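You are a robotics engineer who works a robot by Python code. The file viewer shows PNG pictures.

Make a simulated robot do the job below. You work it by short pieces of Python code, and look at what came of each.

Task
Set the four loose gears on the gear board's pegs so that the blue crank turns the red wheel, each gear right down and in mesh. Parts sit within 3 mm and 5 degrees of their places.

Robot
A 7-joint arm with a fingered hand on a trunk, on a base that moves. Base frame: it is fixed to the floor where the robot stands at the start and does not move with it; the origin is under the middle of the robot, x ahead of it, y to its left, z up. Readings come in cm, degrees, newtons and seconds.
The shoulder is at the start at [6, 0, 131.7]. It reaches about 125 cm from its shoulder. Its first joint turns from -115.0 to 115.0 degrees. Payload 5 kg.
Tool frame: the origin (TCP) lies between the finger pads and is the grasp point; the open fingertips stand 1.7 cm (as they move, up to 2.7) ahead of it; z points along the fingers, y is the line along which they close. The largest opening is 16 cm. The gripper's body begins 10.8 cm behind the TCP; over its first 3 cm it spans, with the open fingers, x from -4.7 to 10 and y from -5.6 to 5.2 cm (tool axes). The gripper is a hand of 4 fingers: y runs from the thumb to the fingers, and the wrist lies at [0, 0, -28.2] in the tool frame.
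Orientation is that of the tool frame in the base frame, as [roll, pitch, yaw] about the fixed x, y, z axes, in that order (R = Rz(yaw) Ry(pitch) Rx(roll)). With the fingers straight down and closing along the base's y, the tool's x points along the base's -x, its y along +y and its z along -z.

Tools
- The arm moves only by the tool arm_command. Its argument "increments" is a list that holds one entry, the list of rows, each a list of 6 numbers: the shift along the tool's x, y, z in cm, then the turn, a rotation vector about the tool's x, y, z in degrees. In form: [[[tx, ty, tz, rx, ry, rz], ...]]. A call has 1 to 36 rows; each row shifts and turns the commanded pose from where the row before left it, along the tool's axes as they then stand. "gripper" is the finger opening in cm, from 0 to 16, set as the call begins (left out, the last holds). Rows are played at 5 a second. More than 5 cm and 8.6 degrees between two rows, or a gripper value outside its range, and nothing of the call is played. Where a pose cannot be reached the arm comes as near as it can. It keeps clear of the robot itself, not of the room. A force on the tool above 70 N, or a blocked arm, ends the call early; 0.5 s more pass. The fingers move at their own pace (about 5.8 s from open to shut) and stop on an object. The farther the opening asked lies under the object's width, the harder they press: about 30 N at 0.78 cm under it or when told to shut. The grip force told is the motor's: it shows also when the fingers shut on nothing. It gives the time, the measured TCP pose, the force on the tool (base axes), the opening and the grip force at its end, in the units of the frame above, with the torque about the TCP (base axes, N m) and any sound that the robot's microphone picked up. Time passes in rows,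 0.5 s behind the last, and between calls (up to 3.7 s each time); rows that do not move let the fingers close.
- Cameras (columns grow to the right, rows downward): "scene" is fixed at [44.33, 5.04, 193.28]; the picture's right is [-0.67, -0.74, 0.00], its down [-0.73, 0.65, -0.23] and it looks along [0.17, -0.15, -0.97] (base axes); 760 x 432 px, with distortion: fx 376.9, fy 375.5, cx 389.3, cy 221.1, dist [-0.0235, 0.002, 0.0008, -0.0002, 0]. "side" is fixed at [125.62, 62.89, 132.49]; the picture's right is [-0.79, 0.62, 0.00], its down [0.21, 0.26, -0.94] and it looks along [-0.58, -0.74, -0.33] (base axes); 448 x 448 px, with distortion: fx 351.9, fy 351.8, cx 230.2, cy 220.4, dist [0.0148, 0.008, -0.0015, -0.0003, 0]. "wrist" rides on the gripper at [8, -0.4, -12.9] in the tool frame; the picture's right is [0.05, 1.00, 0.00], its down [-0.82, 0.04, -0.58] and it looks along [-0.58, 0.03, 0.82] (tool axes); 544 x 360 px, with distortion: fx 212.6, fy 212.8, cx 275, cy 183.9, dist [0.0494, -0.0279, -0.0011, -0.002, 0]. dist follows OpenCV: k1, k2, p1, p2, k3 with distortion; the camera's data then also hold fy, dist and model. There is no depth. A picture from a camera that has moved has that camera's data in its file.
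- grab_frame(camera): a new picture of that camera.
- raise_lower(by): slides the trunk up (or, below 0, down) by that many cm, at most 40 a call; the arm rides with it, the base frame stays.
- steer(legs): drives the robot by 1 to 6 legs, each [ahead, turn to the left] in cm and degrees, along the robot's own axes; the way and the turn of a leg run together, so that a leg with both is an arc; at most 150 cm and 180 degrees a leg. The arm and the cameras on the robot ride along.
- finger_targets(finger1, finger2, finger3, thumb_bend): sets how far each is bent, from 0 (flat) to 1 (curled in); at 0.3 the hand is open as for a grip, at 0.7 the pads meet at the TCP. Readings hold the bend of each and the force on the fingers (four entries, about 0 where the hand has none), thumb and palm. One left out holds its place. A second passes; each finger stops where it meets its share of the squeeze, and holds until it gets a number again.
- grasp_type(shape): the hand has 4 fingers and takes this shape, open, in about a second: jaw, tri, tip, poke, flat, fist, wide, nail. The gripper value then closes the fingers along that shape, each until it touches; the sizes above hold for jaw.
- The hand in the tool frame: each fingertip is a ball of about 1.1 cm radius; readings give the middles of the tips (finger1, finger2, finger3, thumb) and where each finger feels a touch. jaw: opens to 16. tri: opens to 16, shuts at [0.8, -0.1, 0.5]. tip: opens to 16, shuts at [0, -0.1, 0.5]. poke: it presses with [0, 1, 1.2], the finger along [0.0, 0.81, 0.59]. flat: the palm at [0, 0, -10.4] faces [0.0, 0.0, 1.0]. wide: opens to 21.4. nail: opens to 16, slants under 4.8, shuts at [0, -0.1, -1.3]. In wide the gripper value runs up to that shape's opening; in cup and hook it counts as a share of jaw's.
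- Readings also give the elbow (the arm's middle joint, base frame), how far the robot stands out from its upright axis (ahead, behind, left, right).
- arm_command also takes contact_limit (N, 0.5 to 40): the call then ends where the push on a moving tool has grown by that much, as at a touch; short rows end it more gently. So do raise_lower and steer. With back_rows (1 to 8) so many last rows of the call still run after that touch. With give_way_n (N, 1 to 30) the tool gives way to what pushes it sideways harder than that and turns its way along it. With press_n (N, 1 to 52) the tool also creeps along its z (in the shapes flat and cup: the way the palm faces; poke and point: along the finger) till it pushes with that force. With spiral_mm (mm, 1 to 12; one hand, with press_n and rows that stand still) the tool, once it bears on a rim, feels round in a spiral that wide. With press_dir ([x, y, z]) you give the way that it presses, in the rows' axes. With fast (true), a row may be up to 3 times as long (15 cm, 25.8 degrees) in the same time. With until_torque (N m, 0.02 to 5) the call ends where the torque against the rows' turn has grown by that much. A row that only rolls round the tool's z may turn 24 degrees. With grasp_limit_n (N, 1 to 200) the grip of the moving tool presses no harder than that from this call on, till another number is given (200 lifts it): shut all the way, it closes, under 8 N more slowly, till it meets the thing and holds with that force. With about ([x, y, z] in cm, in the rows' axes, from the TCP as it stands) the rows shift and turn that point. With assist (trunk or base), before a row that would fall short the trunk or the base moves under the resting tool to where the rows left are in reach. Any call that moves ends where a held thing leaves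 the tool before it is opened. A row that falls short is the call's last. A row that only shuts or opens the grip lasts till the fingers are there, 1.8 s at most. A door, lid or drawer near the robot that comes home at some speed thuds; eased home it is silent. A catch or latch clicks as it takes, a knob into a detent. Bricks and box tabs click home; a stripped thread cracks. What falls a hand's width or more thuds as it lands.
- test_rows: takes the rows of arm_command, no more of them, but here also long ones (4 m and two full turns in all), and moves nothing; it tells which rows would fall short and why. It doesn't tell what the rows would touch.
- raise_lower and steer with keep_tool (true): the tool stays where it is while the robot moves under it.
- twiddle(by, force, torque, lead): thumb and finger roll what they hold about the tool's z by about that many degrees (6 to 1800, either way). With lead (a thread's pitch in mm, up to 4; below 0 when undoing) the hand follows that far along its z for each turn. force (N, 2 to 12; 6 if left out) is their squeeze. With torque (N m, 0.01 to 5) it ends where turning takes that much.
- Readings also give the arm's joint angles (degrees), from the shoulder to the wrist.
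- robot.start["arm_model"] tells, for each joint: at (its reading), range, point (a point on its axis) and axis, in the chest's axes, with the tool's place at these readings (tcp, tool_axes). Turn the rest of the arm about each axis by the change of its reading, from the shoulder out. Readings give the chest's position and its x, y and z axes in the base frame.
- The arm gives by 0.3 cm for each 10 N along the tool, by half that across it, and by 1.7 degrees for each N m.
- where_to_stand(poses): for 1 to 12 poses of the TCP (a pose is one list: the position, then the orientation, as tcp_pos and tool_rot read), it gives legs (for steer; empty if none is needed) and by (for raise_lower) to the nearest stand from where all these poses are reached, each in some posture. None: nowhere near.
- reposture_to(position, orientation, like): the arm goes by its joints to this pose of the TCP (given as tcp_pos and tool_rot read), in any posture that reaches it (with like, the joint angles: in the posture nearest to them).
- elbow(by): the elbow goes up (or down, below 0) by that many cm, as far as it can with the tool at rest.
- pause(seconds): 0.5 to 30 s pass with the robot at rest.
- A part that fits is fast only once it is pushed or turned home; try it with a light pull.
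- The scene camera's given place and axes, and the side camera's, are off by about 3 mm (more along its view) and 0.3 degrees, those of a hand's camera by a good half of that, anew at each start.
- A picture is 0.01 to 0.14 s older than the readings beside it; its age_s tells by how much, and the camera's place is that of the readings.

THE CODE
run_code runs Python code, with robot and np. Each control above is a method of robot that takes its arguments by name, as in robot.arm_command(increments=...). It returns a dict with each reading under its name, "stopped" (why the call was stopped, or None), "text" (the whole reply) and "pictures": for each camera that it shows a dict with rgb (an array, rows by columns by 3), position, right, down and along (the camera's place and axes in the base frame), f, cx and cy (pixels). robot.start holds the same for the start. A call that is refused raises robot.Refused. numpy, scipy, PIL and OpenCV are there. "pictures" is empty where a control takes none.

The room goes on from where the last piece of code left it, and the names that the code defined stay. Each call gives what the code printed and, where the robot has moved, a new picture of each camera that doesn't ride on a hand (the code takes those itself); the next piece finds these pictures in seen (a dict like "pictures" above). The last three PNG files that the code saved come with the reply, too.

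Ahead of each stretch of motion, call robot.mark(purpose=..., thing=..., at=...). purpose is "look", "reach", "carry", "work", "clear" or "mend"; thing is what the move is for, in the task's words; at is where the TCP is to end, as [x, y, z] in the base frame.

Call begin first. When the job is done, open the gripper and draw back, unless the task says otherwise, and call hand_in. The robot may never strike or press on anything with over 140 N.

Request:
begin()

```text
The code runs in /workdir/runs/start0.
time: 0.0
tcp_pos: [49.68, -40.11, 118.06]
tool_rot: [180.0, 0.1, 180.0]
contact_force: [1.1, 0.6, -0.4]
torque: [-0.01, 0.02, -0.03]
finger_gap: 16.04
grasp_force: 0.2
shape: jaw
bend: [0.3, 0.3, 0.3, 0.3]
finger forces: [0.0, 0.0, 0.0, 0.0, 0.0, 0.1]
fingertips: [[2.98, 9.03, 0.72], [-0.01, 8.93, 0.67], [-2.97, 8.96, 0.76], [0.0, -9.21, 0.4]]
joint angles: [56.0, 24.1, 16.3, 111.8, -9.2, 45.3, -124.6]
elbow: [20.52, -19.22, 175.7]
trunk travel left (down, up): [-67.2, 31.8]
robot x, y, heading: [-0.02, 0.01, 0.0]
stands out: [56.5, 31.0, 35.0, 51.0]
chest position: [-0.06, -0.04, 131.73]
chest axes: [[1.0, 0.0, -0.0001], [0.0, 1.0, 0.0001], [0.0001, -0.0001, 1.0]]
at 0 s; pictures: scene, side
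```

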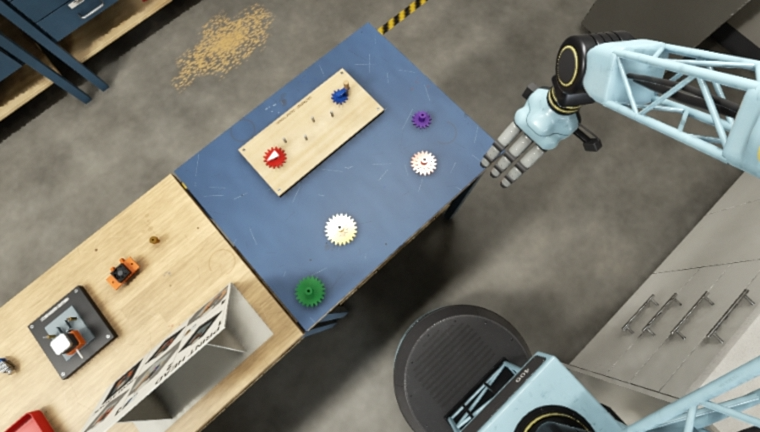

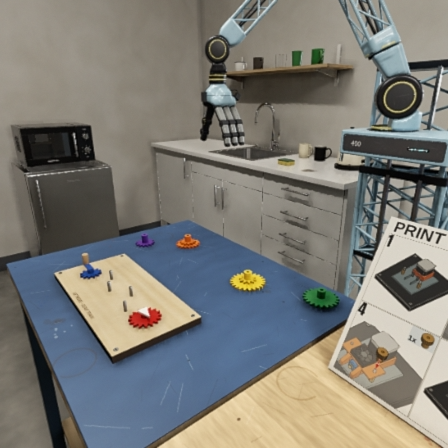

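```python
import cv2, json
from PIL import Image
print(robot.start.keys())
P=robot.start['pictures']
for k,v in P.items():
    print(k,{a:(b if a!='rgb' else b.shape) for a,b in v.items()})
print(robot.start['arm_model'])
def crop(img,x0,y0,x1,y1,s,name):
    c=cv2.resize(img[y0:y1,x0:x1],None,fx=s,fy=s,interpolation=cv2.INTER_CUBIC)
    Image.fromarray(c).save(name)
crop(P['scene']['rgb'],220,50,460,320,4,'a.png')
crop(P['side']['rgb'],40,220,360,370,4,'b.png')
w=robot.grab_frame(camera='wrist')
print(w.keys())
Image.fromarray(w['pictures']['wrist']['rgb']).resize((1088,720)).save('c.png')
print({a:b for a,b in w['pictures']['wrist'].items() if a!='rgb'})
```

```text
dict_keys(['stopped', 'text', 'time', 'tcp_pos', 'tool_rot', 'contact_force', 'torque', 'finger_gap', 'grasp_force', 'shape', 'bend', 'finger forces', 'fingertips', 'joint angles', 'elbow', 'trunk travel left (down, up)', 'robot x, y, heading', 'stands out', 'chest position', 'chest axes', 'pictures', 'arm_model'])
scene {'position': array([ 44.33,   5.04, 193.28]), 'right': array([-0.6676, -0.7445,  0.    ]), 'down': array([-0.7253,  0.6503, -0.226 ]), 'along': array([ 0.1683, -0.1509, -0.9741]), 'f': 376.9, 'cx': 389.3, 'cy': 221.1, 'fy': 375.5, 'dist': array([-0.0235,  0.002 ,  0.0008, -0.0002,  0.    ]), 'model': 'radial', 'age_s': 0.091, 'rgb': (432, 760, 3)}
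wrist {'position': array([ 41.64, -40.64, 130.84]), 'right': array([-0.0508,  0.9987,  0.0011]), 'down': array([0.8157, 0.0408, 0.5771]), 'along': array([ 0.5763,  0.0302, -0.8166]), 'f': 212.6, 'cx': 275.0, 'cy': 183.9, 'fy': 212.8, 'dist': array([ 0.0494, -0.0279, -0.0011, -0.002 ,  0.    ]), 'model': 'radial', 'age_s': 0.092, 'rgb': (360, 544, 3)}
side {'position': array([125.62,  62.89, 132.49]), 'right': array([-0.7862,  0.618 ,  0.    ]), 'down': array([ 0.2058,  0.2618, -0.9429]), 'along': array([-0.5827, -0.7413, -0.333 ]), 'f': 351.9, 'cx': 230.2, 'cy': 220.4, 'fy': 351.8, 'dist': array([ 0.0148,  0.008 , -0.0015, -0.0003,  0.    ]), 'model': 'radial', 'age_s': 0.091, 'rgb': (448, 448, 3)}
{'at': [56.02, 24.11, 16.29, 111.84, -9.18, 45.27, -124.61], 'range': [[-112.0, 112.0], [-18.0, 155.0], [-147.0, 147.0], [2.0, 147.0], [-164.0, 164.0], [-115.0, 115.0], [-172.0, 172.0]], 'point': [[5.99, 0.01, -9.99], [5.99, 0.01, 0.01], [9.41, -5.06, 13.68], [20.51, -19.35, 43.88], [31.22, -27.57, 36.54], [49.57, -40.19, 14.5], [49.57, -40.19, 7.5]], 'axis': [[0.0001, -0.0001, -1.0], [0.8293, 0.5589, 0.0], [0.2282, -0.3386, 0.9128], [0.6528, 0.7488, 0.1146], [0.5856, -0.4029, -0.7034], [0.5678, 0.8231, 0.0012], [0.0012, 0.0006, -1.0]], 'slides': [False, False, False, False, False, False, False], 'tcp': [49.6, -40.18, -13.67], 'tool_axes': [[-1.0, -0.0001, -0.0012], [-0.0001, 1.0, 0.0006], [0.0012, 0.0006, -1.0]]}
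dict_keys(['stopped', 'text', 'taken', 'pictures'])
{'position': array([ 41.64, -40.64, 130.84]), 'right': array([-0.0508,  0.9987,  0.0011]), 'down': array([0.8157, 0.0408, 0.5771]), 'along': array([ 0.5763,  0.0302, -0.8166]), 'f': 212.6, 'cx': 275.0, 'cy': 183.9, 'fy': 212.8, 'dist': array([ 0.0494, -0.0279, -0.0011, -0.002 ,  0.    ]), 'model': 'radial', 'age_s': 0.092}
at 0 s; pictures: a.png, b.png, c.png
```

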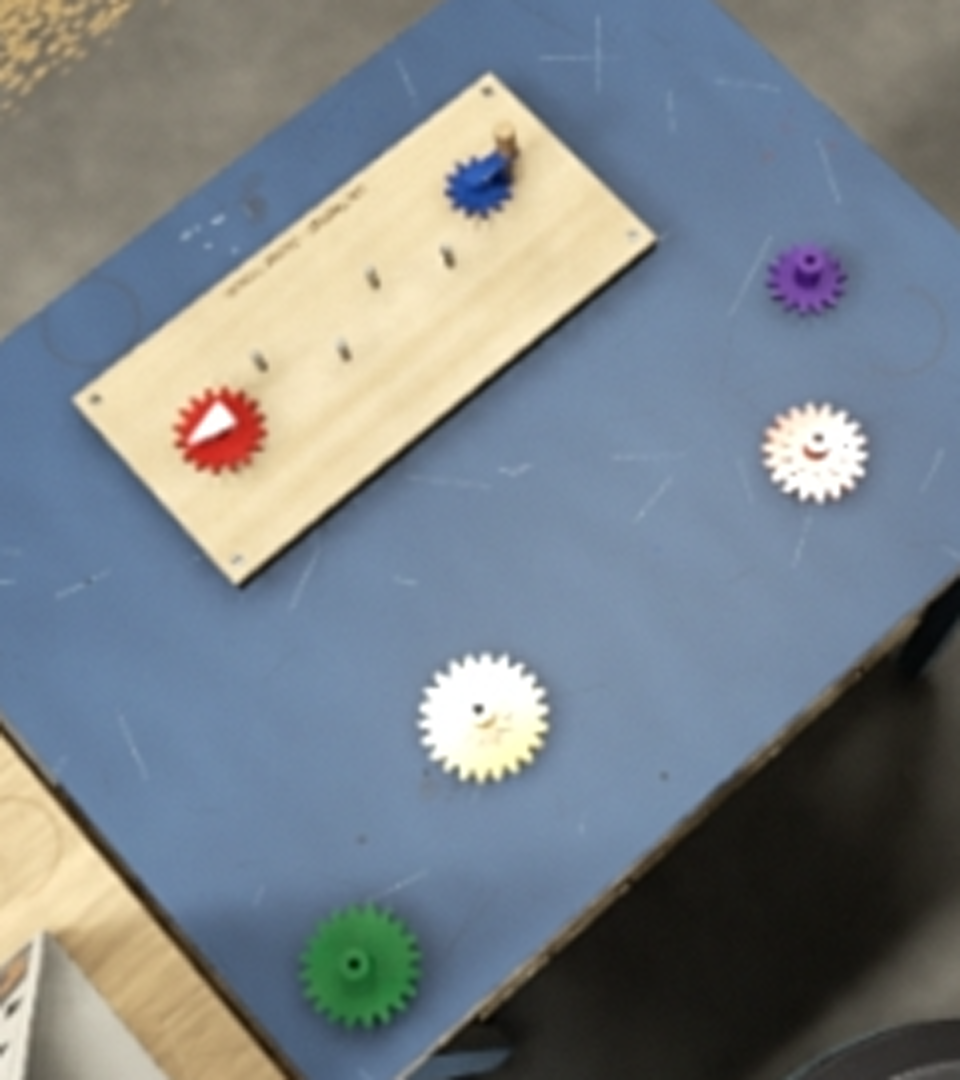

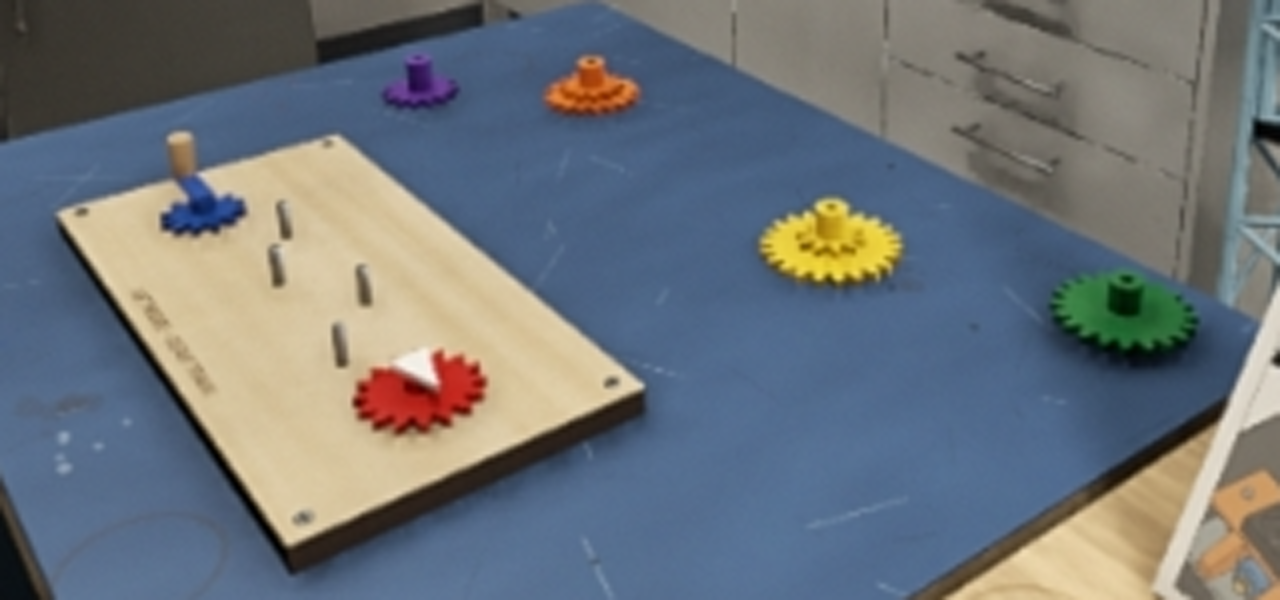

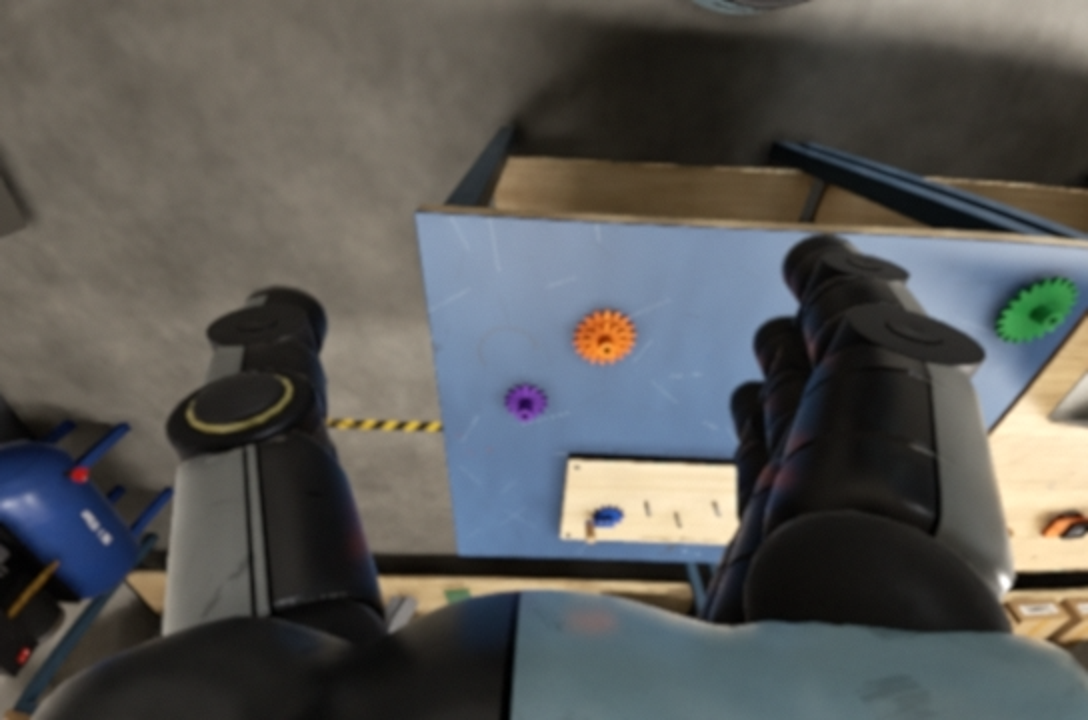

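```python
def avg(cam,n=8):
    fs=[robot.grab_frame(camera=cam)['pictures'][cam] for i in range(n)]
    d=dict(fs[0]); a=np.stack([f['rgb'].astype(np.float32) for f in fs])
    d['rgb']=np.clip(a.mean(0)+.5,0,255).astype(np.uint8); d['sd']=a.std(0).mean()
    return d
S0=avg('scene');D0=avg('side');W0=avg('wrist')
print(S0['sd'],D0['sd'],W0['sd'])
def tile(img,cs,r,s,name,cols=3):
    ts=[]
    pad=np.pad(img,((r,r),(r,r),(0,0)))
    for (x,y) in cs:
        x=int(round(x));y=int(round(y))
        ts.append(cv2.resize(pad[y:y+2*r,x:x+2*r],None,fx=s,fy=s,interpolation=cv2.INTER_LANCZOS4))
    while len(ts)%cols: ts.append(np.zeros_like(ts[0]))
    Image.fromarray(np.vstack([np.hstack(ts[i:i+cols]) for i in range(0,len(ts),cols)])).save(name)
tile(D0['rgb'],[(145,241),(188,242),(248,280),(321,298),(91,268),(145,317)],24,10,'a.png')
tile(S0['rgb'],[(422,120),(424,163),(341,229),(310,291),(340,95),(275,157)],22,11,'b.png')
crop(D0['rgb'],70,245,170,335,12,'c.png')
```

```text
0.7225966 0.69022065 3.8928914
at 0 s; pictures: a.png, b.png, c.png
```

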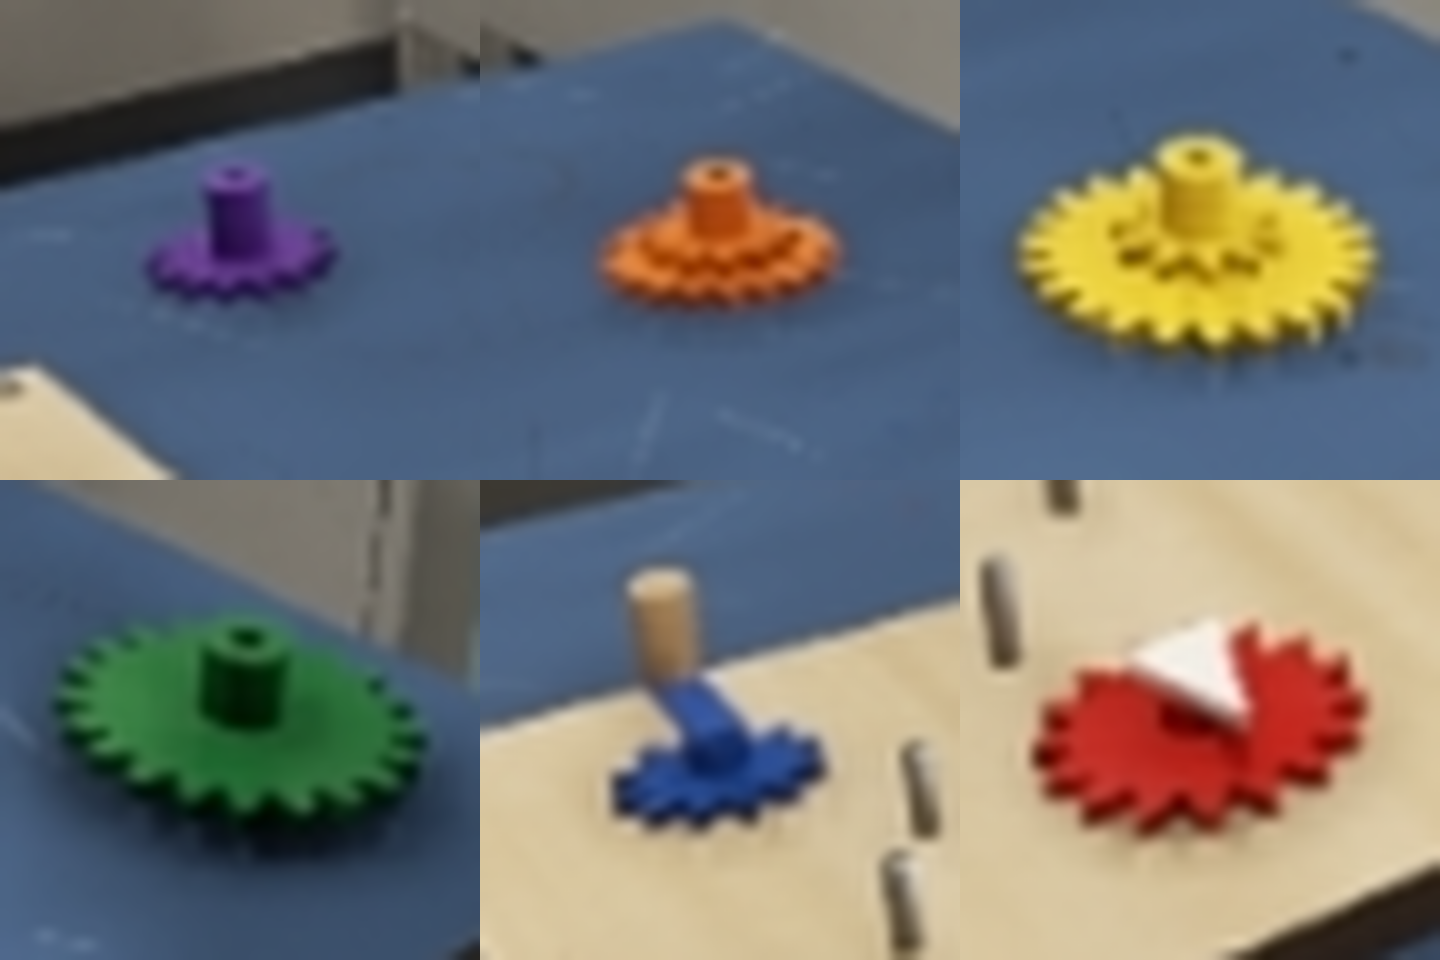

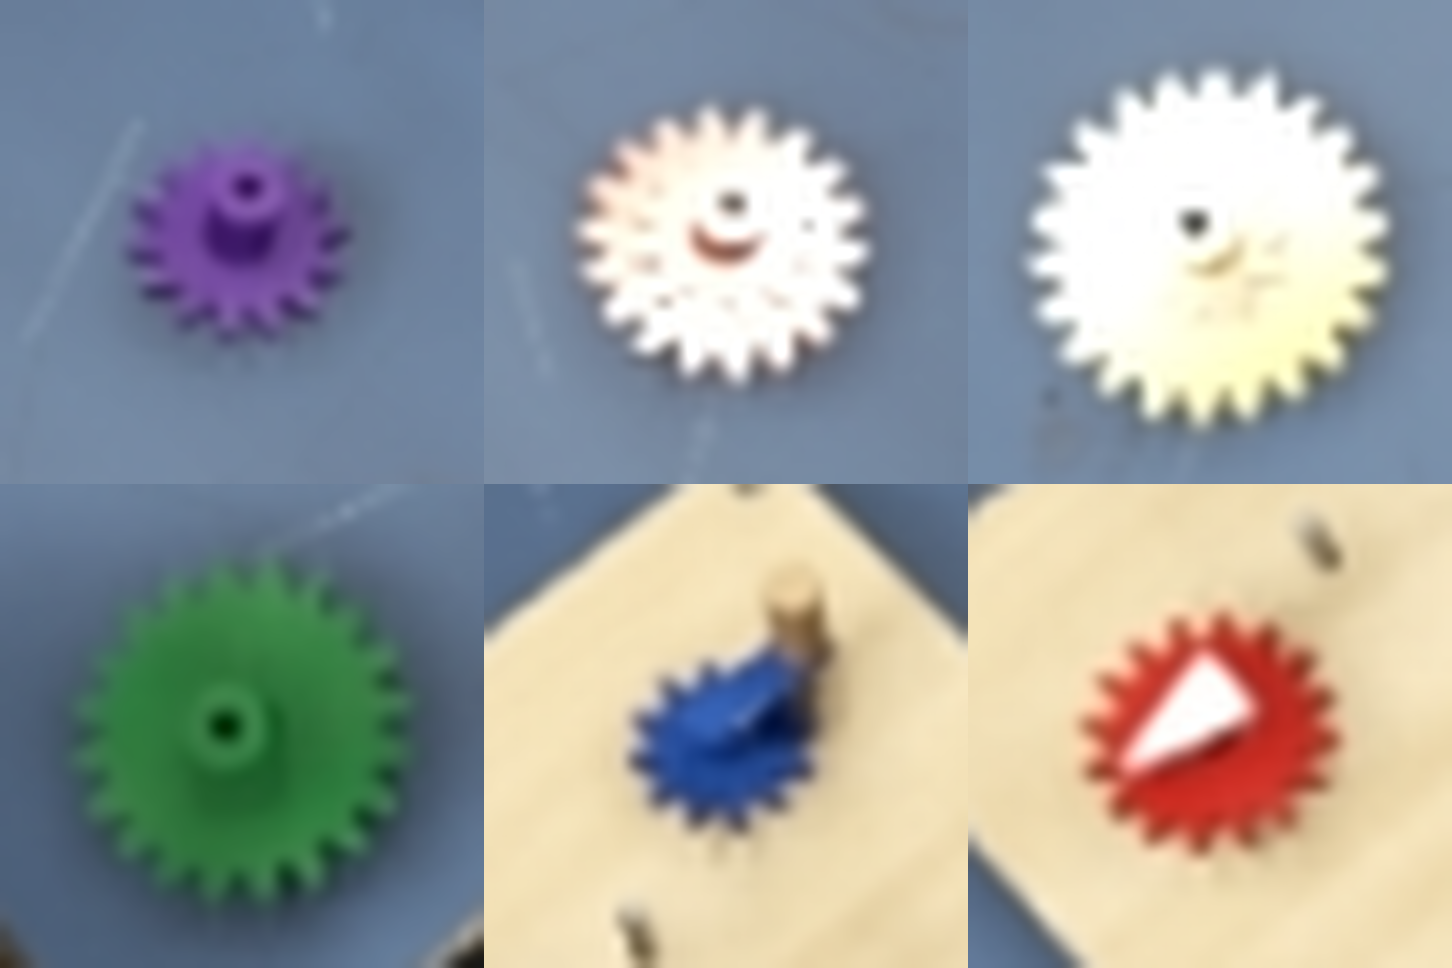

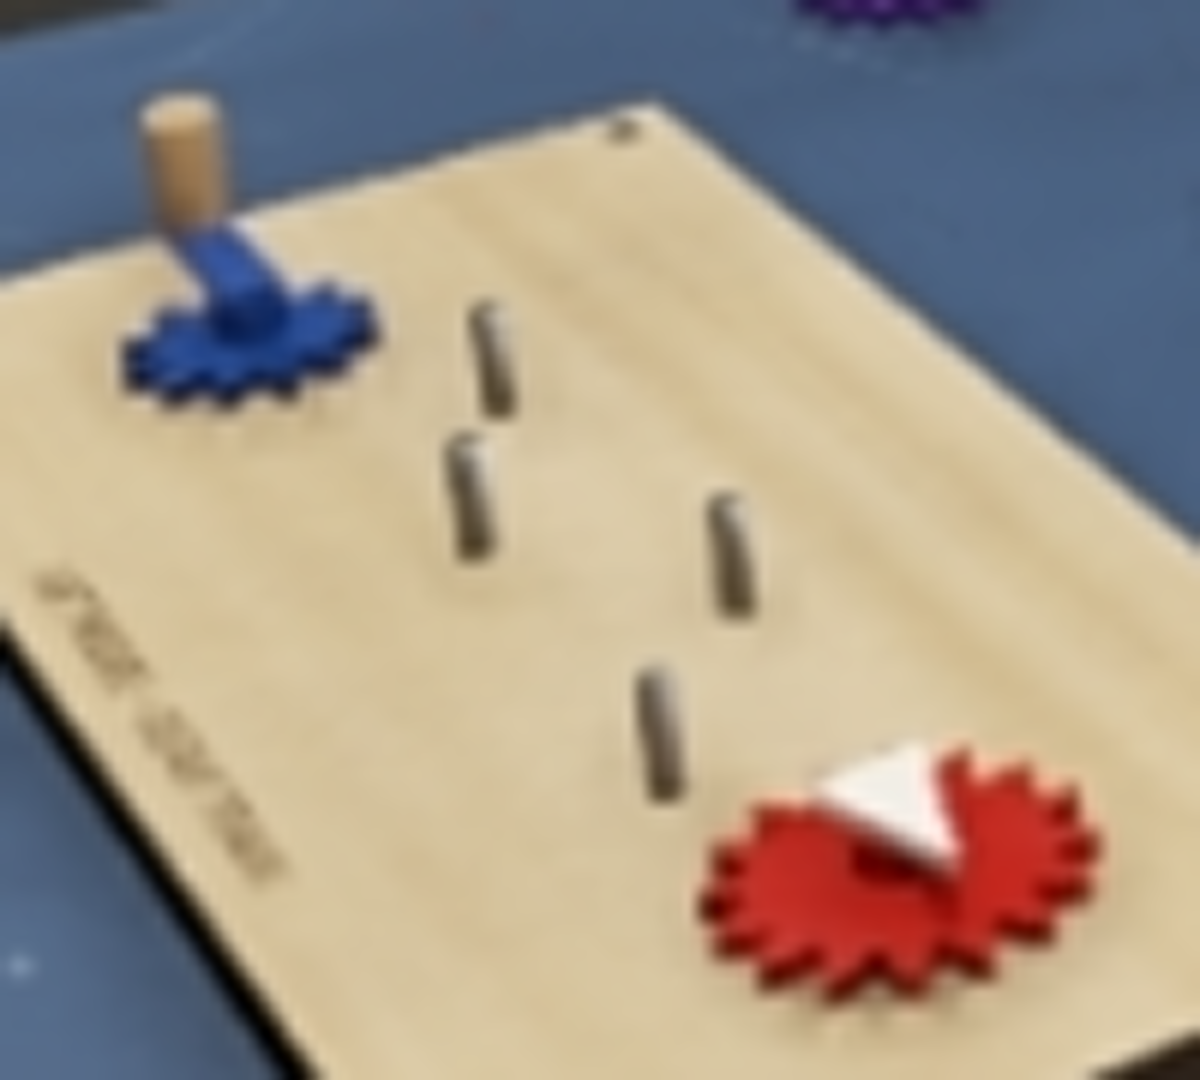

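```python
from scipy.spatial.transform import Rotation as Rot
from scipy.optimize import least_squares
def Kof(c): return np.array([[c['f'],0,c['cx']],[0,c['fy'],c['cy']],[0,0,1.]])
def Rof(c):
    R=np.array([c['right'],c['down'],c['along']]);U,_,Vt=np.linalg.svd(R);return U@Vt
def proj(c,X):
    X=np.atleast_2d(np.array(X,float)); q=(X-c['position'])@Rof(c).T
    x=q[:,0]/q[:,2];y=q[:,1]/q[:,2];k1,k2,p1,p2,k3=c['dist'];r2=x*x+y*y
    g=1+k1*r2+k2*r2*r2+k3*r2**3
    xd=x*g+2*p1*x*y+p2*(r2+2*x*x);yd=y*g+p1*(r2+2*y*y)+2*p2*x*y
    return np.stack([c['f']*xd+c['cx'],c['fy']*yd+c['cy']],1)
def ray(c,uv):
    uv=np.array(uv,float).reshape(-1,1,2)
    n=cv2.undistortPointsIter(uv,Kof(c),np.array(c['dist']),None,None,(3,50,1e-9)).reshape(-1,2)
    d=np.c_[n,np.ones(len(n))]@Rof(c); return d/np.linalg.norm(d,axis=1,keepdims=True)
def onz(c,uv,z):
    d=ray(c,uv);t=(z-c['position'][2])/d[:,2];return (c['position']+d*t[:,None]).squeeze()
def tri(obs):
    A=np.zeros((3,3));b=np.zeros(3)
    for c,uv in obs:
        d=ray(c,uv)[0];M=np.eye(3)-np.outer(d,d);A+=M;b+=M@c['position']
    X=np.linalg.solve(A,b)
    return X,[np.round(proj(c,X)[0]-uv,2) for c,uv in obs]
def tl(cx,cy,r,s,u,v): return np.array([cx-r+((u%(2*r*s))+.5)/s-.5,cy-r+((v%(2*r*s))+.5)/s-.5])
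def cr(x0,y0,s,u,v): return np.array([x0+(u+.5)/s-.5,y0+(v+.5)/s-.5])
np.set_printoptions(precision=2,suppress=True,linewidth=160)
O={}
O['purple']=(tl(422,120,22,11,248,186),tl(145,241,24,10,235,175))
O['orange']=(tl(424,163,22,11,732,203),tl(188,242,24,10,717,173))
O['yellow']=(tl(341,229,22,11,1194,222),tl(248,280,24,10,1199,156))
O['green']=(tl(310,291,22,11,225,725),tl(321,298,24,10,246,637))
O['knob']=(tl(340,95,22,11,793,588),tl(91,268,24,10,661,584))
sc=lambda u,v:cr(220,50,4,u,v); sd=lambda u,v:cr(40,220,4,u,v); s2=lambda u,v:cr(70,245,12,u,v)
O['s1']=(sc(487,91),sd(81,211));O['s2']=(sc(633,235),sd(327,143));O['s3']=(sc(237,559),sd(611,382));O['s4']=(sc(96,399),sd(303,517))
O['p1b']=(sc(449,265),s2(499,410));O['p2b']=(sc(376,287),s2(475,552));O['p3b']=(sc(347,359),s2(737,608));O['p4b']=(sc(263,368),s2(665,792))
O['p1t']=(sc(445,248),s2(487,308));O['p2t']=(sc(371,270),s2(464,442));O['p3t']=(sc(342,343),s2(725,500));O['p4t']=(sc(256,352),s2(655,675))
for k,(a,b) in O.items(): print(k,*tri([(S0,a),(D0,b)]))
crop(S0['rgb'],262,80,358,175,12,'a.png')
crop(W0['rgb'],240,145,380,280,8,'b.png')
```

```text
purple [ 80.62 -40.93  88.99] [array([0.  , 0.01]), array([-0.01, -0.  ])]
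orange [ 69.6  -31.45  88.96] [array([-0.  , -0.11]), array([0.09, 0.03])]
yellow [70.69  0.5  88.96] [array([ 0.03, -0.31]), array([0.32, 0.08])]
green [62.74 18.31 88.89] [array([ 0.13, -0.49]), array([0.58, 0.08])]
knob [102.87 -29.72  92.19] [array([0.03, 0.13]), array([-0.14, -0.07])]
s1 [109.13 -32.56  87.5 ] [array([0.05, 0.23]), array([-0.25, -0.12])]
s2 [ 91.87 -32.82  87.41] [array([0.  , 0.01]), array([-0.01, -0.  ])]
s3 [91.59  6.38 87.44] [array([ 0.  , -0.28]), array([0.36, 0.12])]
s4 [108.82   6.53  87.43] [array([-0.02, -0.12]), array([0.18, 0.06])]
p1b [ 99.51 -20.57  87.42] [array([-0.03, -0.19]), array([0.21, 0.09])]
p2b [101.97 -15.24  87.26] [array([-0.06, -0.35]), array([0.4 , 0.17])]
p3b [98.69 -9.75 87.35] [array([-0.04, -0.31]), array([0.37, 0.15])]
p4b [102.38  -4.5   87.36] [array([-0.03, -0.23]), array([0.29, 0.11])]
p1t [ 99.49 -20.64  89.88] [array([-0.01, -0.08]), array([0.09, 0.04])]
p2t [101.91 -15.34  89.77] [array([-0.03, -0.19]), array([0.21, 0.09])]
p3t [98.69 -9.93 89.74] [array([-0.02, -0.15]), array([0.17, 0.07])]
p4t [102.33  -4.65  89.81] [array([0.01, 0.04]), array([-0.05, -0.02])]
at 0 s; pictures: a.png, b.png
```

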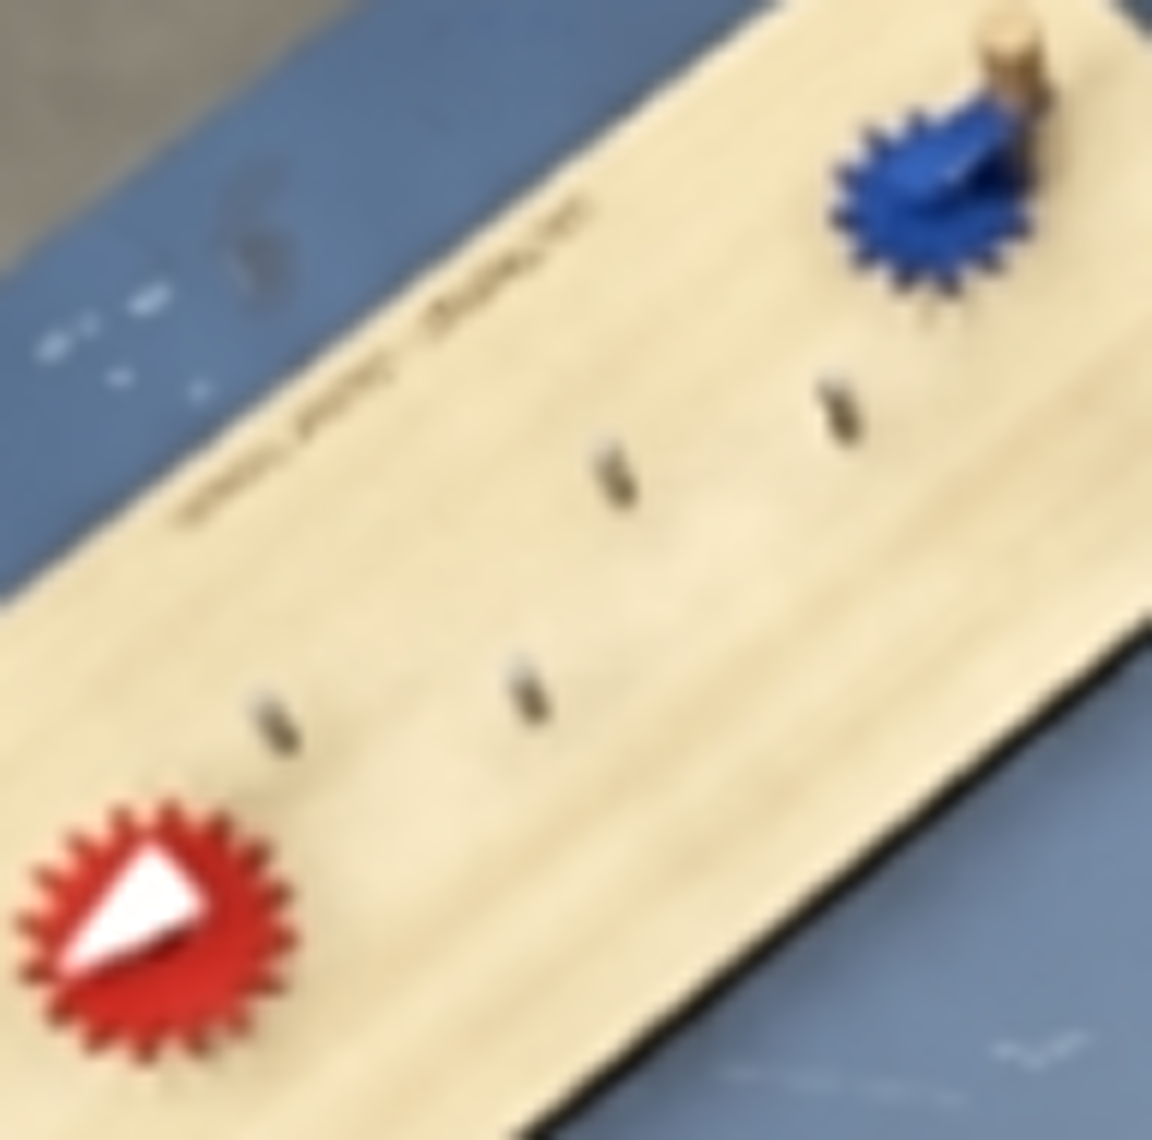

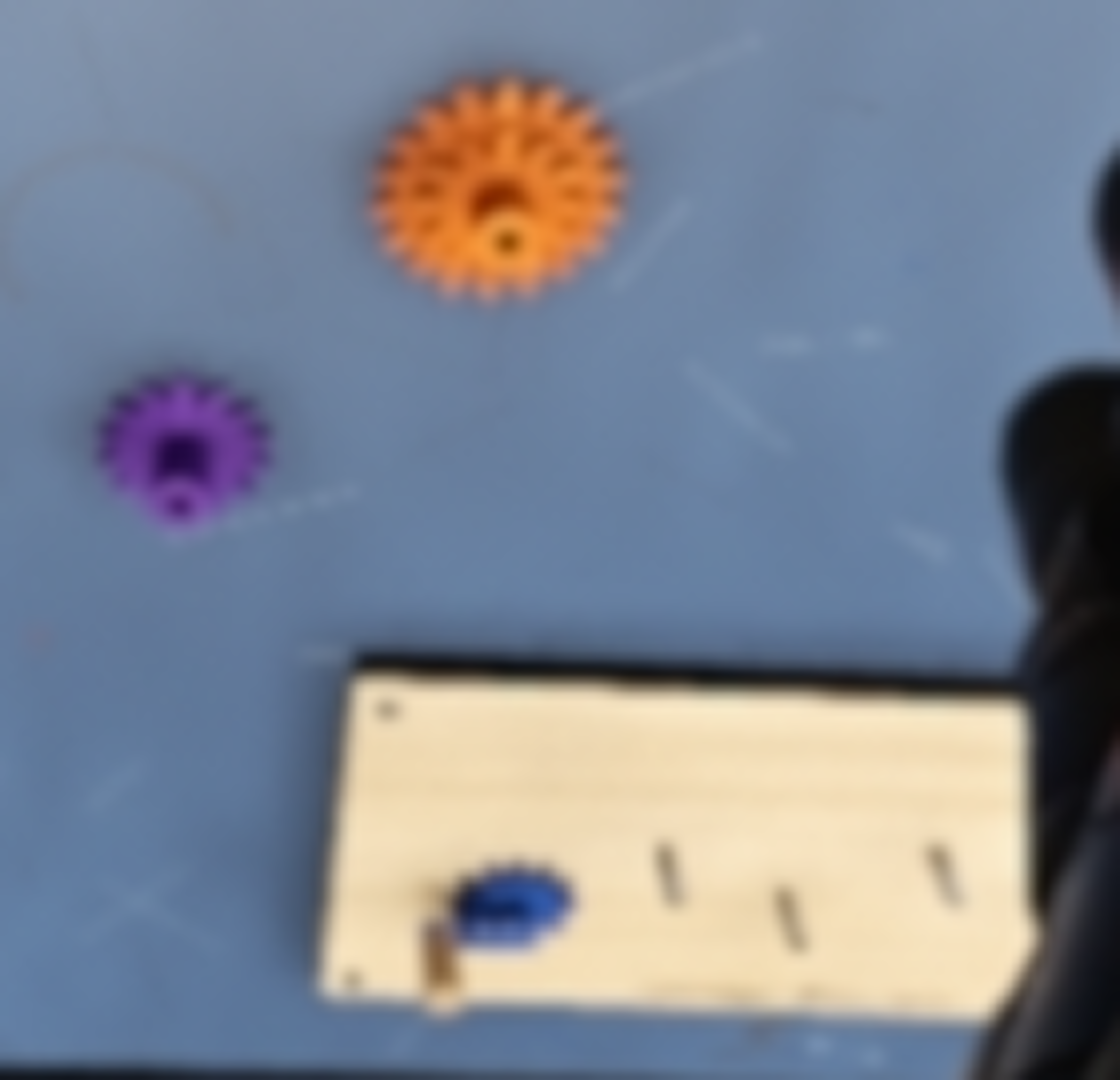

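```python
from scipy.ndimage import map_coordinates, gaussian_filter
def samp(c,X,order=3):
    sh=X.shape[:-1];uv=proj(c,X.reshape(-1,3))
    m=cv2.remap(c['rgb'].astype(np.float32),uv[:,0].reshape(sh).astype(np.float32),uv[:,1].reshape(sh).astype(np.float32),cv2.INTER_CUBIC)
    return m
def rect(c,cx,cy,z,r,n=480):
    # picture: up = +x, left = +y
    t=np.linspace(r,-r,n);Xx,Yy=np.meshgrid(cx+t,cy+t,indexing='ij')
    return np.clip(samp(c,np.stack([Xx,Yy,np.full_like(Xx,z)],-1)),0,255).astype(np.uint8)
def grid(ts,cols,name):
    ts=list(ts)
    while len(ts)%cols: ts.append(np.zeros_like(ts[0]))
    Image.fromarray(np.vstack([np.hstack(ts[i:i+cols]) for i in range(0,len(ts),cols)])).save(name)
print('blue',tri([(S0,cr(262,80,12,932,203)),(D0,s2(250,338))]))
print('red',tri([(S0,cr(262,80,12,157,930)),(D0,s2(900,865))]))
print('purple',tri([(S0,tl(422,120,22,11,240,237)),(D0,tl(145,241,24,10,241,252))]))
print('orange',tri([(S0,tl(424,163,22,11,723,243)),(D0,tl(188,242,24,10,720,250))]))
print('yellow',tri([(S0,tl(341,229,22,11,1208,245)),(D0,tl(248,280,24,10,1197,252))]))
print('green',tri([(S0,tl(310,291,22,11,245,730)),(D0,tl(321,298,24,10,241,712))]))
G={'purple':(80.62,-40.93,86.6),'orange':(69.6,-31.45,86.6),'yellow':(70.69,.5,86.6),'green':(62.74,18.31,87.2),'blue':(101.5,-26.5,88),'red':(100.5,1.3,88)}
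grid([rect(S0,*g,5.5) for g in G.values()],3,'a.png')
grid([rect(D0,*g,5.5) for g in G.values()],3,'b.png')
```

```text
blue (array([102.9 , -26.45,  87.84]), [array([-0.02, -0.11]), array([0.12, 0.06])])
red (array([100.28,   1.06,  87.9 ]), [array([-0.02, -0.19]), array([0.24, 0.09])])
purple (array([ 80.61, -40.93,  86.19]), [array([-0.01, -0.11]), array([0.1 , 0.04])])
orange (array([ 69.59, -31.44,  86.17]), [array([-0.  , -0.17]), array([0.15, 0.06])])
yellow (array([70.69,  0.5 , 86.1 ]), [array([ 0.03, -0.32]), array([0.34, 0.09])])
green (array([62.66, 18.29, 86.8 ]), [array([ 0.11, -0.41]), array([0.49, 0.07])])
at 0 s; pictures: a.png, b.png
```

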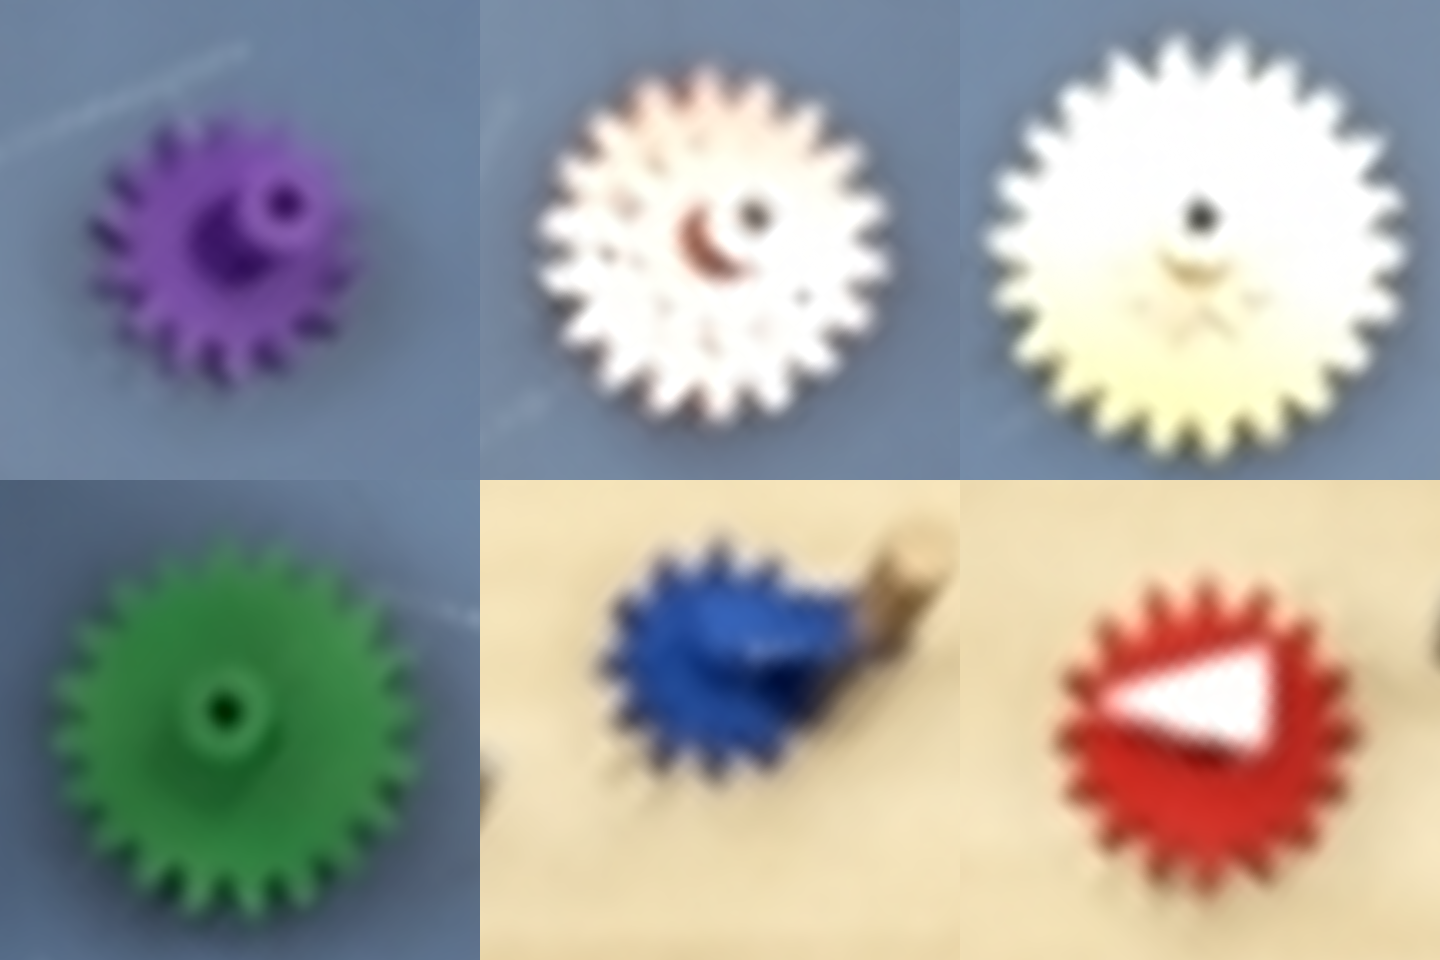

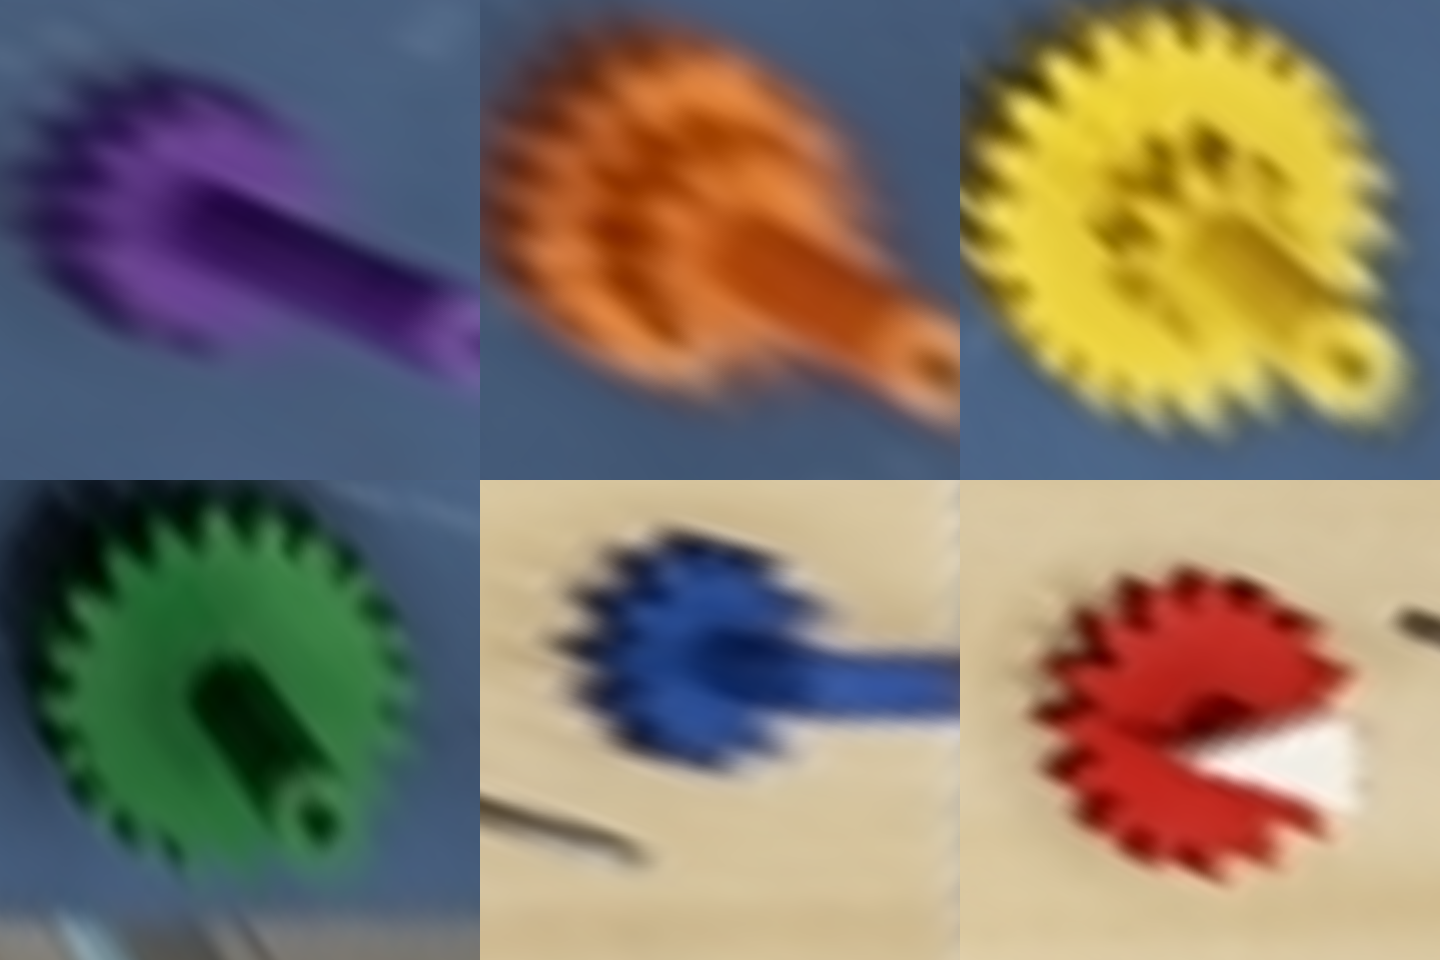

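```python
G={'purple':(80.61,-40.93,86.17),'orange':(69.6,-31.45,86.17),'yellow':(70.69,.5,86.15),'green':(62.7,18.3,86.8),'blue':(102.9,-26.45,87.85),'red':(100.28,1.06,87.9)}
def polar(c,x,y,z,rs,n=720):
    th=np.arange(n)*2*np.pi/n
    X=np.stack([x+np.outer(rs,np.cos(th)),y+np.outer(rs,np.sin(th)),np.full((len(rs),n),z)],-1)
    return samp(c,X)
def spec(c,g,rs):
    p=polar(c,*g,rs);F=np.fft.rfft(p,axis=1)/p.shape[1];A=np.linalg.norm(np.abs(F),axis=2)
    return F,A
for k,g in G.items():
    rs=np.arange(1.2,5.2,.2);F,A=spec(S0,g,rs)
    print(k,[(round(r,1),int(8+np.argmax(a[8:32])),int(a[8:32].max())) for r,a in zip(rs.tolist(),A)])
pts=np.array([[102.9,-26.45],[99.5,-20.6],[101.94,-15.29],[98.69,-9.84],[102.35,-4.57],[100.28,1.06]])
print(np.linalg.norm(np.diff(pts,axis=0),axis=1))
for k in ['orange','yellow']:
  for c in (D0,W0):
    g=G[k][:2]+(86.8,)
    rs=np.arange(1.2,3.4,.2);F,A=spec(c,g,rs)
    print(k,[(round(r,1),int(7+np.argmax(a[7:32])),int(a[7:32].max())) for r,a in zip(rs.tolist(),A)])
```

```text
purple [(1.2, 8, 2), (1.4, 8, 3), (1.6, 8, 4), (1.8, 8, 3), (2.0, 8, 2), (2.2, 13, 4), (2.4, 13, 8), (2.6, 13, 11), (2.8, 13, 11), (3.0, 13, 7), (3.2, 15, 4), (3.4, 15, 2), (3.6, 15, 0), (3.8, 8, 0), (4.0, 8, 0), (4.2, 10, 0), (4.4, 8, 1), (4.6, 8, 1), (4.8, 8, 0), (5.0, 8, 0)]
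orange [(1.2, 8, 2), (1.4, 8, 3), (1.6, 9, 2), (1.8, 9, 3), (2.0, 10, 5), (2.2, 10, 5), (2.4, 12, 6), (2.6, 12, 4), (2.8, 13, 1), (3.0, 18, 4), (3.2, 18, 17), (3.4, 18, 36), (3.6, 18, 47), (3.8, 18, 44), (4.0, 18, 27), (4.2, 18, 9), (4.4, 8, 1), (4.6, 8, 1), (4.8, 8, 0), (5.0, 8, 0)]
yellow [(1.2, 8, 2), (1.4, 10, 1), (1.6, 9, 2), (1.8, 8, 2), (2.0, 12, 1), (2.2, 11, 1), (2.4, 11, 0), (2.6, 8, 0), (2.8, 11, 0), (3.0, 9, 0), (3.2, 11, 0), (3.4, 9, 0), (3.6, 18, 0), (3.8, 22, 2), (4.0, 22, 17), (4.2, 22, 36), (4.4, 22, 45), (4.6, 22, 42), (4.8, 22, 25), (5.0, 22, 8)]
green [(1.2, 8, 0), (1.4, 8, 0), (1.6, 8, 0), (1.8, 8, 0), (2.0, 8, 0), (2.2, 8, 0), (2.4, 8, 0), (2.6, 9, 0), (2.8, 8, 0), (3.0, 8, 0), (3.2, 20, 0), (3.4, 20, 2), (3.6, 20, 6), (3.8, 20, 8), (4.0, 20, 9), (4.2, 20, 6), (4.4, 20, 3), (4.6, 20, 1), (4.8, 9, 0), (5.0, 9, 0)]
blue [(1.2, 8, 1), (1.4, 8, 1), (1.6, 9, 1), (1.8, 11, 2), (2.0, 12, 8), (2.2, 12, 16), (2.4, 12, 23), (2.6, 12, 22), (2.8, 12, 14), (3.0, 12, 6), (3.2, 16, 3), (3.4, 14, 3), (3.6, 8, 3), (3.8, 8, 4), (4.0, 8, 5), (4.2, 8, 5), (4.4, 8, 5), (4.6, 8, 5), (4.8, 8, 4), (5.0, 8, 3)]
red [(1.2, 8, 2), (1.4, 8, 3), (1.6, 9, 3), (1.8, 8, 4), (2.0, 8, 7), (2.2, 8, 8), (2.4, 8, 5), (2.6, 15, 5), (2.8, 15, 11), (3.0, 16, 18), (3.2, 16, 24), (3.4, 16, 23), (3.6, 16, 14), (3.8, 16, 5), (4.0, 20, 1), (4.2, 8, 1), (4.4, 8, 1), (4.6, 8, 1), (4.8, 8, 1), (5.0, 8, 0)]
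[6.77 5.84 6.35 6.42 6.  ]
orange [(1.2, 7, 1), (1.4, 8, 2), (1.6, 8, 4), (1.8, 8, 5), (2.0, 8, 5), (2.2, 10, 4), (2.4, 7, 3), (2.6, 7, 4), (2.8, 7, 3), (3.0, 15, 3), (3.2, 17, 3)]
orange [(1.2, 8, 1), (1.4, 8, 2), (1.6, 8, 3), (1.8, 8, 4), (2.0, 8, 3), (2.2, 9, 2), (2.4, 8, 3), (2.6, 8, 4), (2.8, 7, 5), (3.0, 7, 3), (3.2, 16, 2)]
yellow [(1.2, 7, 4), (1.4, 8, 8), (1.6, 8, 11), (1.8, 8, 10), (2.0, 9, 10), (2.2, 9, 9), (2.4, 13, 7), (2.6, 13, 8), (2.8, 15, 5), (3.0, 16, 4), (3.2, 16, 5)]
yellow [(1.2, 7, 0), (1.4, 7, 0), (1.6, 7, 0), (1.8, 7, 0), (2.0, 7, 1), (2.2, 7, 1), (2.4, 7, 1), (2.6, 7, 1), (2.8, 7, 1), (3.0, 7, 1), (3.2, 7, 1)]
at 0 s; pictures: none, as the robot has not moved
```

```python
print('table corners',onz(S0,[(306,332),(497,145),(369,24),(173,174)],85.55))
for z in (15,25,35): print('base rim',z,onz(S0,[(394,365),(405,335),(425,315),(465,304),(500,316),(520,340)],z)[:,:2].tolist().__repr__()[:0],onz(S0,[(394,365),(405,335),(425,315),(465,304),(500,316),(520,340)],z)[:,:2].round(1).tolist())
poses=[[80.6,-40.9,89,180,0,120],[102.35,-4.57,90.8,180,0,90],[102.35,-4.57,98,180,0,90],[70.7,.5,89,180,0,90],[99.5,-20.6,90.8,180,0,90],[69.6,-31.4,89,180,0,90],[98.7,-9.8,90.8,180,0,90],[62.7,18.3,89,180,0,90],[101.9,-15.3,90.8,180,0,90]]
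print(robot.where_to_stand(poses=poses)['text'])
crop(D0['rgb'],180,60,270,160,10,'a.png')
crop(S0['rgb'],465,70,615,200,7,'b.png')
# sign board near the green gear
print('sign',tri([(S0,(231,284)),(D0,(391,217))]),tri([(S0,(273,334)),(D0,(330,368))]))
```

```text
table corners [[ 54.83  26.42  85.55]
 [ 58.77 -52.61  85.55]
 [118.47 -52.26  85.55]
 [117.98  27.53  85.55]]
base rim 15  [[24.4, 20.1], [30.7, 7.7], [31.1, -5.1], [22.3, -22.3], [7.6, -30.5], [-5.9, -29.7]]
base rim 25  [[25.5, 19.3], [31.4, 7.6], [31.8, -4.5], [23.6, -20.7], [9.7, -28.5], [-3.1, -27.7]]
base rim 35  [[26.6, 18.4], [32.2, 7.4], [32.6, -4.0], [24.8, -19.2], [11.8, -26.5], [-0.3, -25.8]]
legs: [[22.5, 0.0]]
by: 0.0
sign (array([ 68.91,  30.59, 111.99]), [array([-8.92, 17.86]), array([-24.73,  -1.07])]) (array([65.4 , 31.42, 75.79]), [array([  5.19, -19.51]), array([27.65,  2.22])])
at 0 s; pictures: scene, side, a.png, b.png
```

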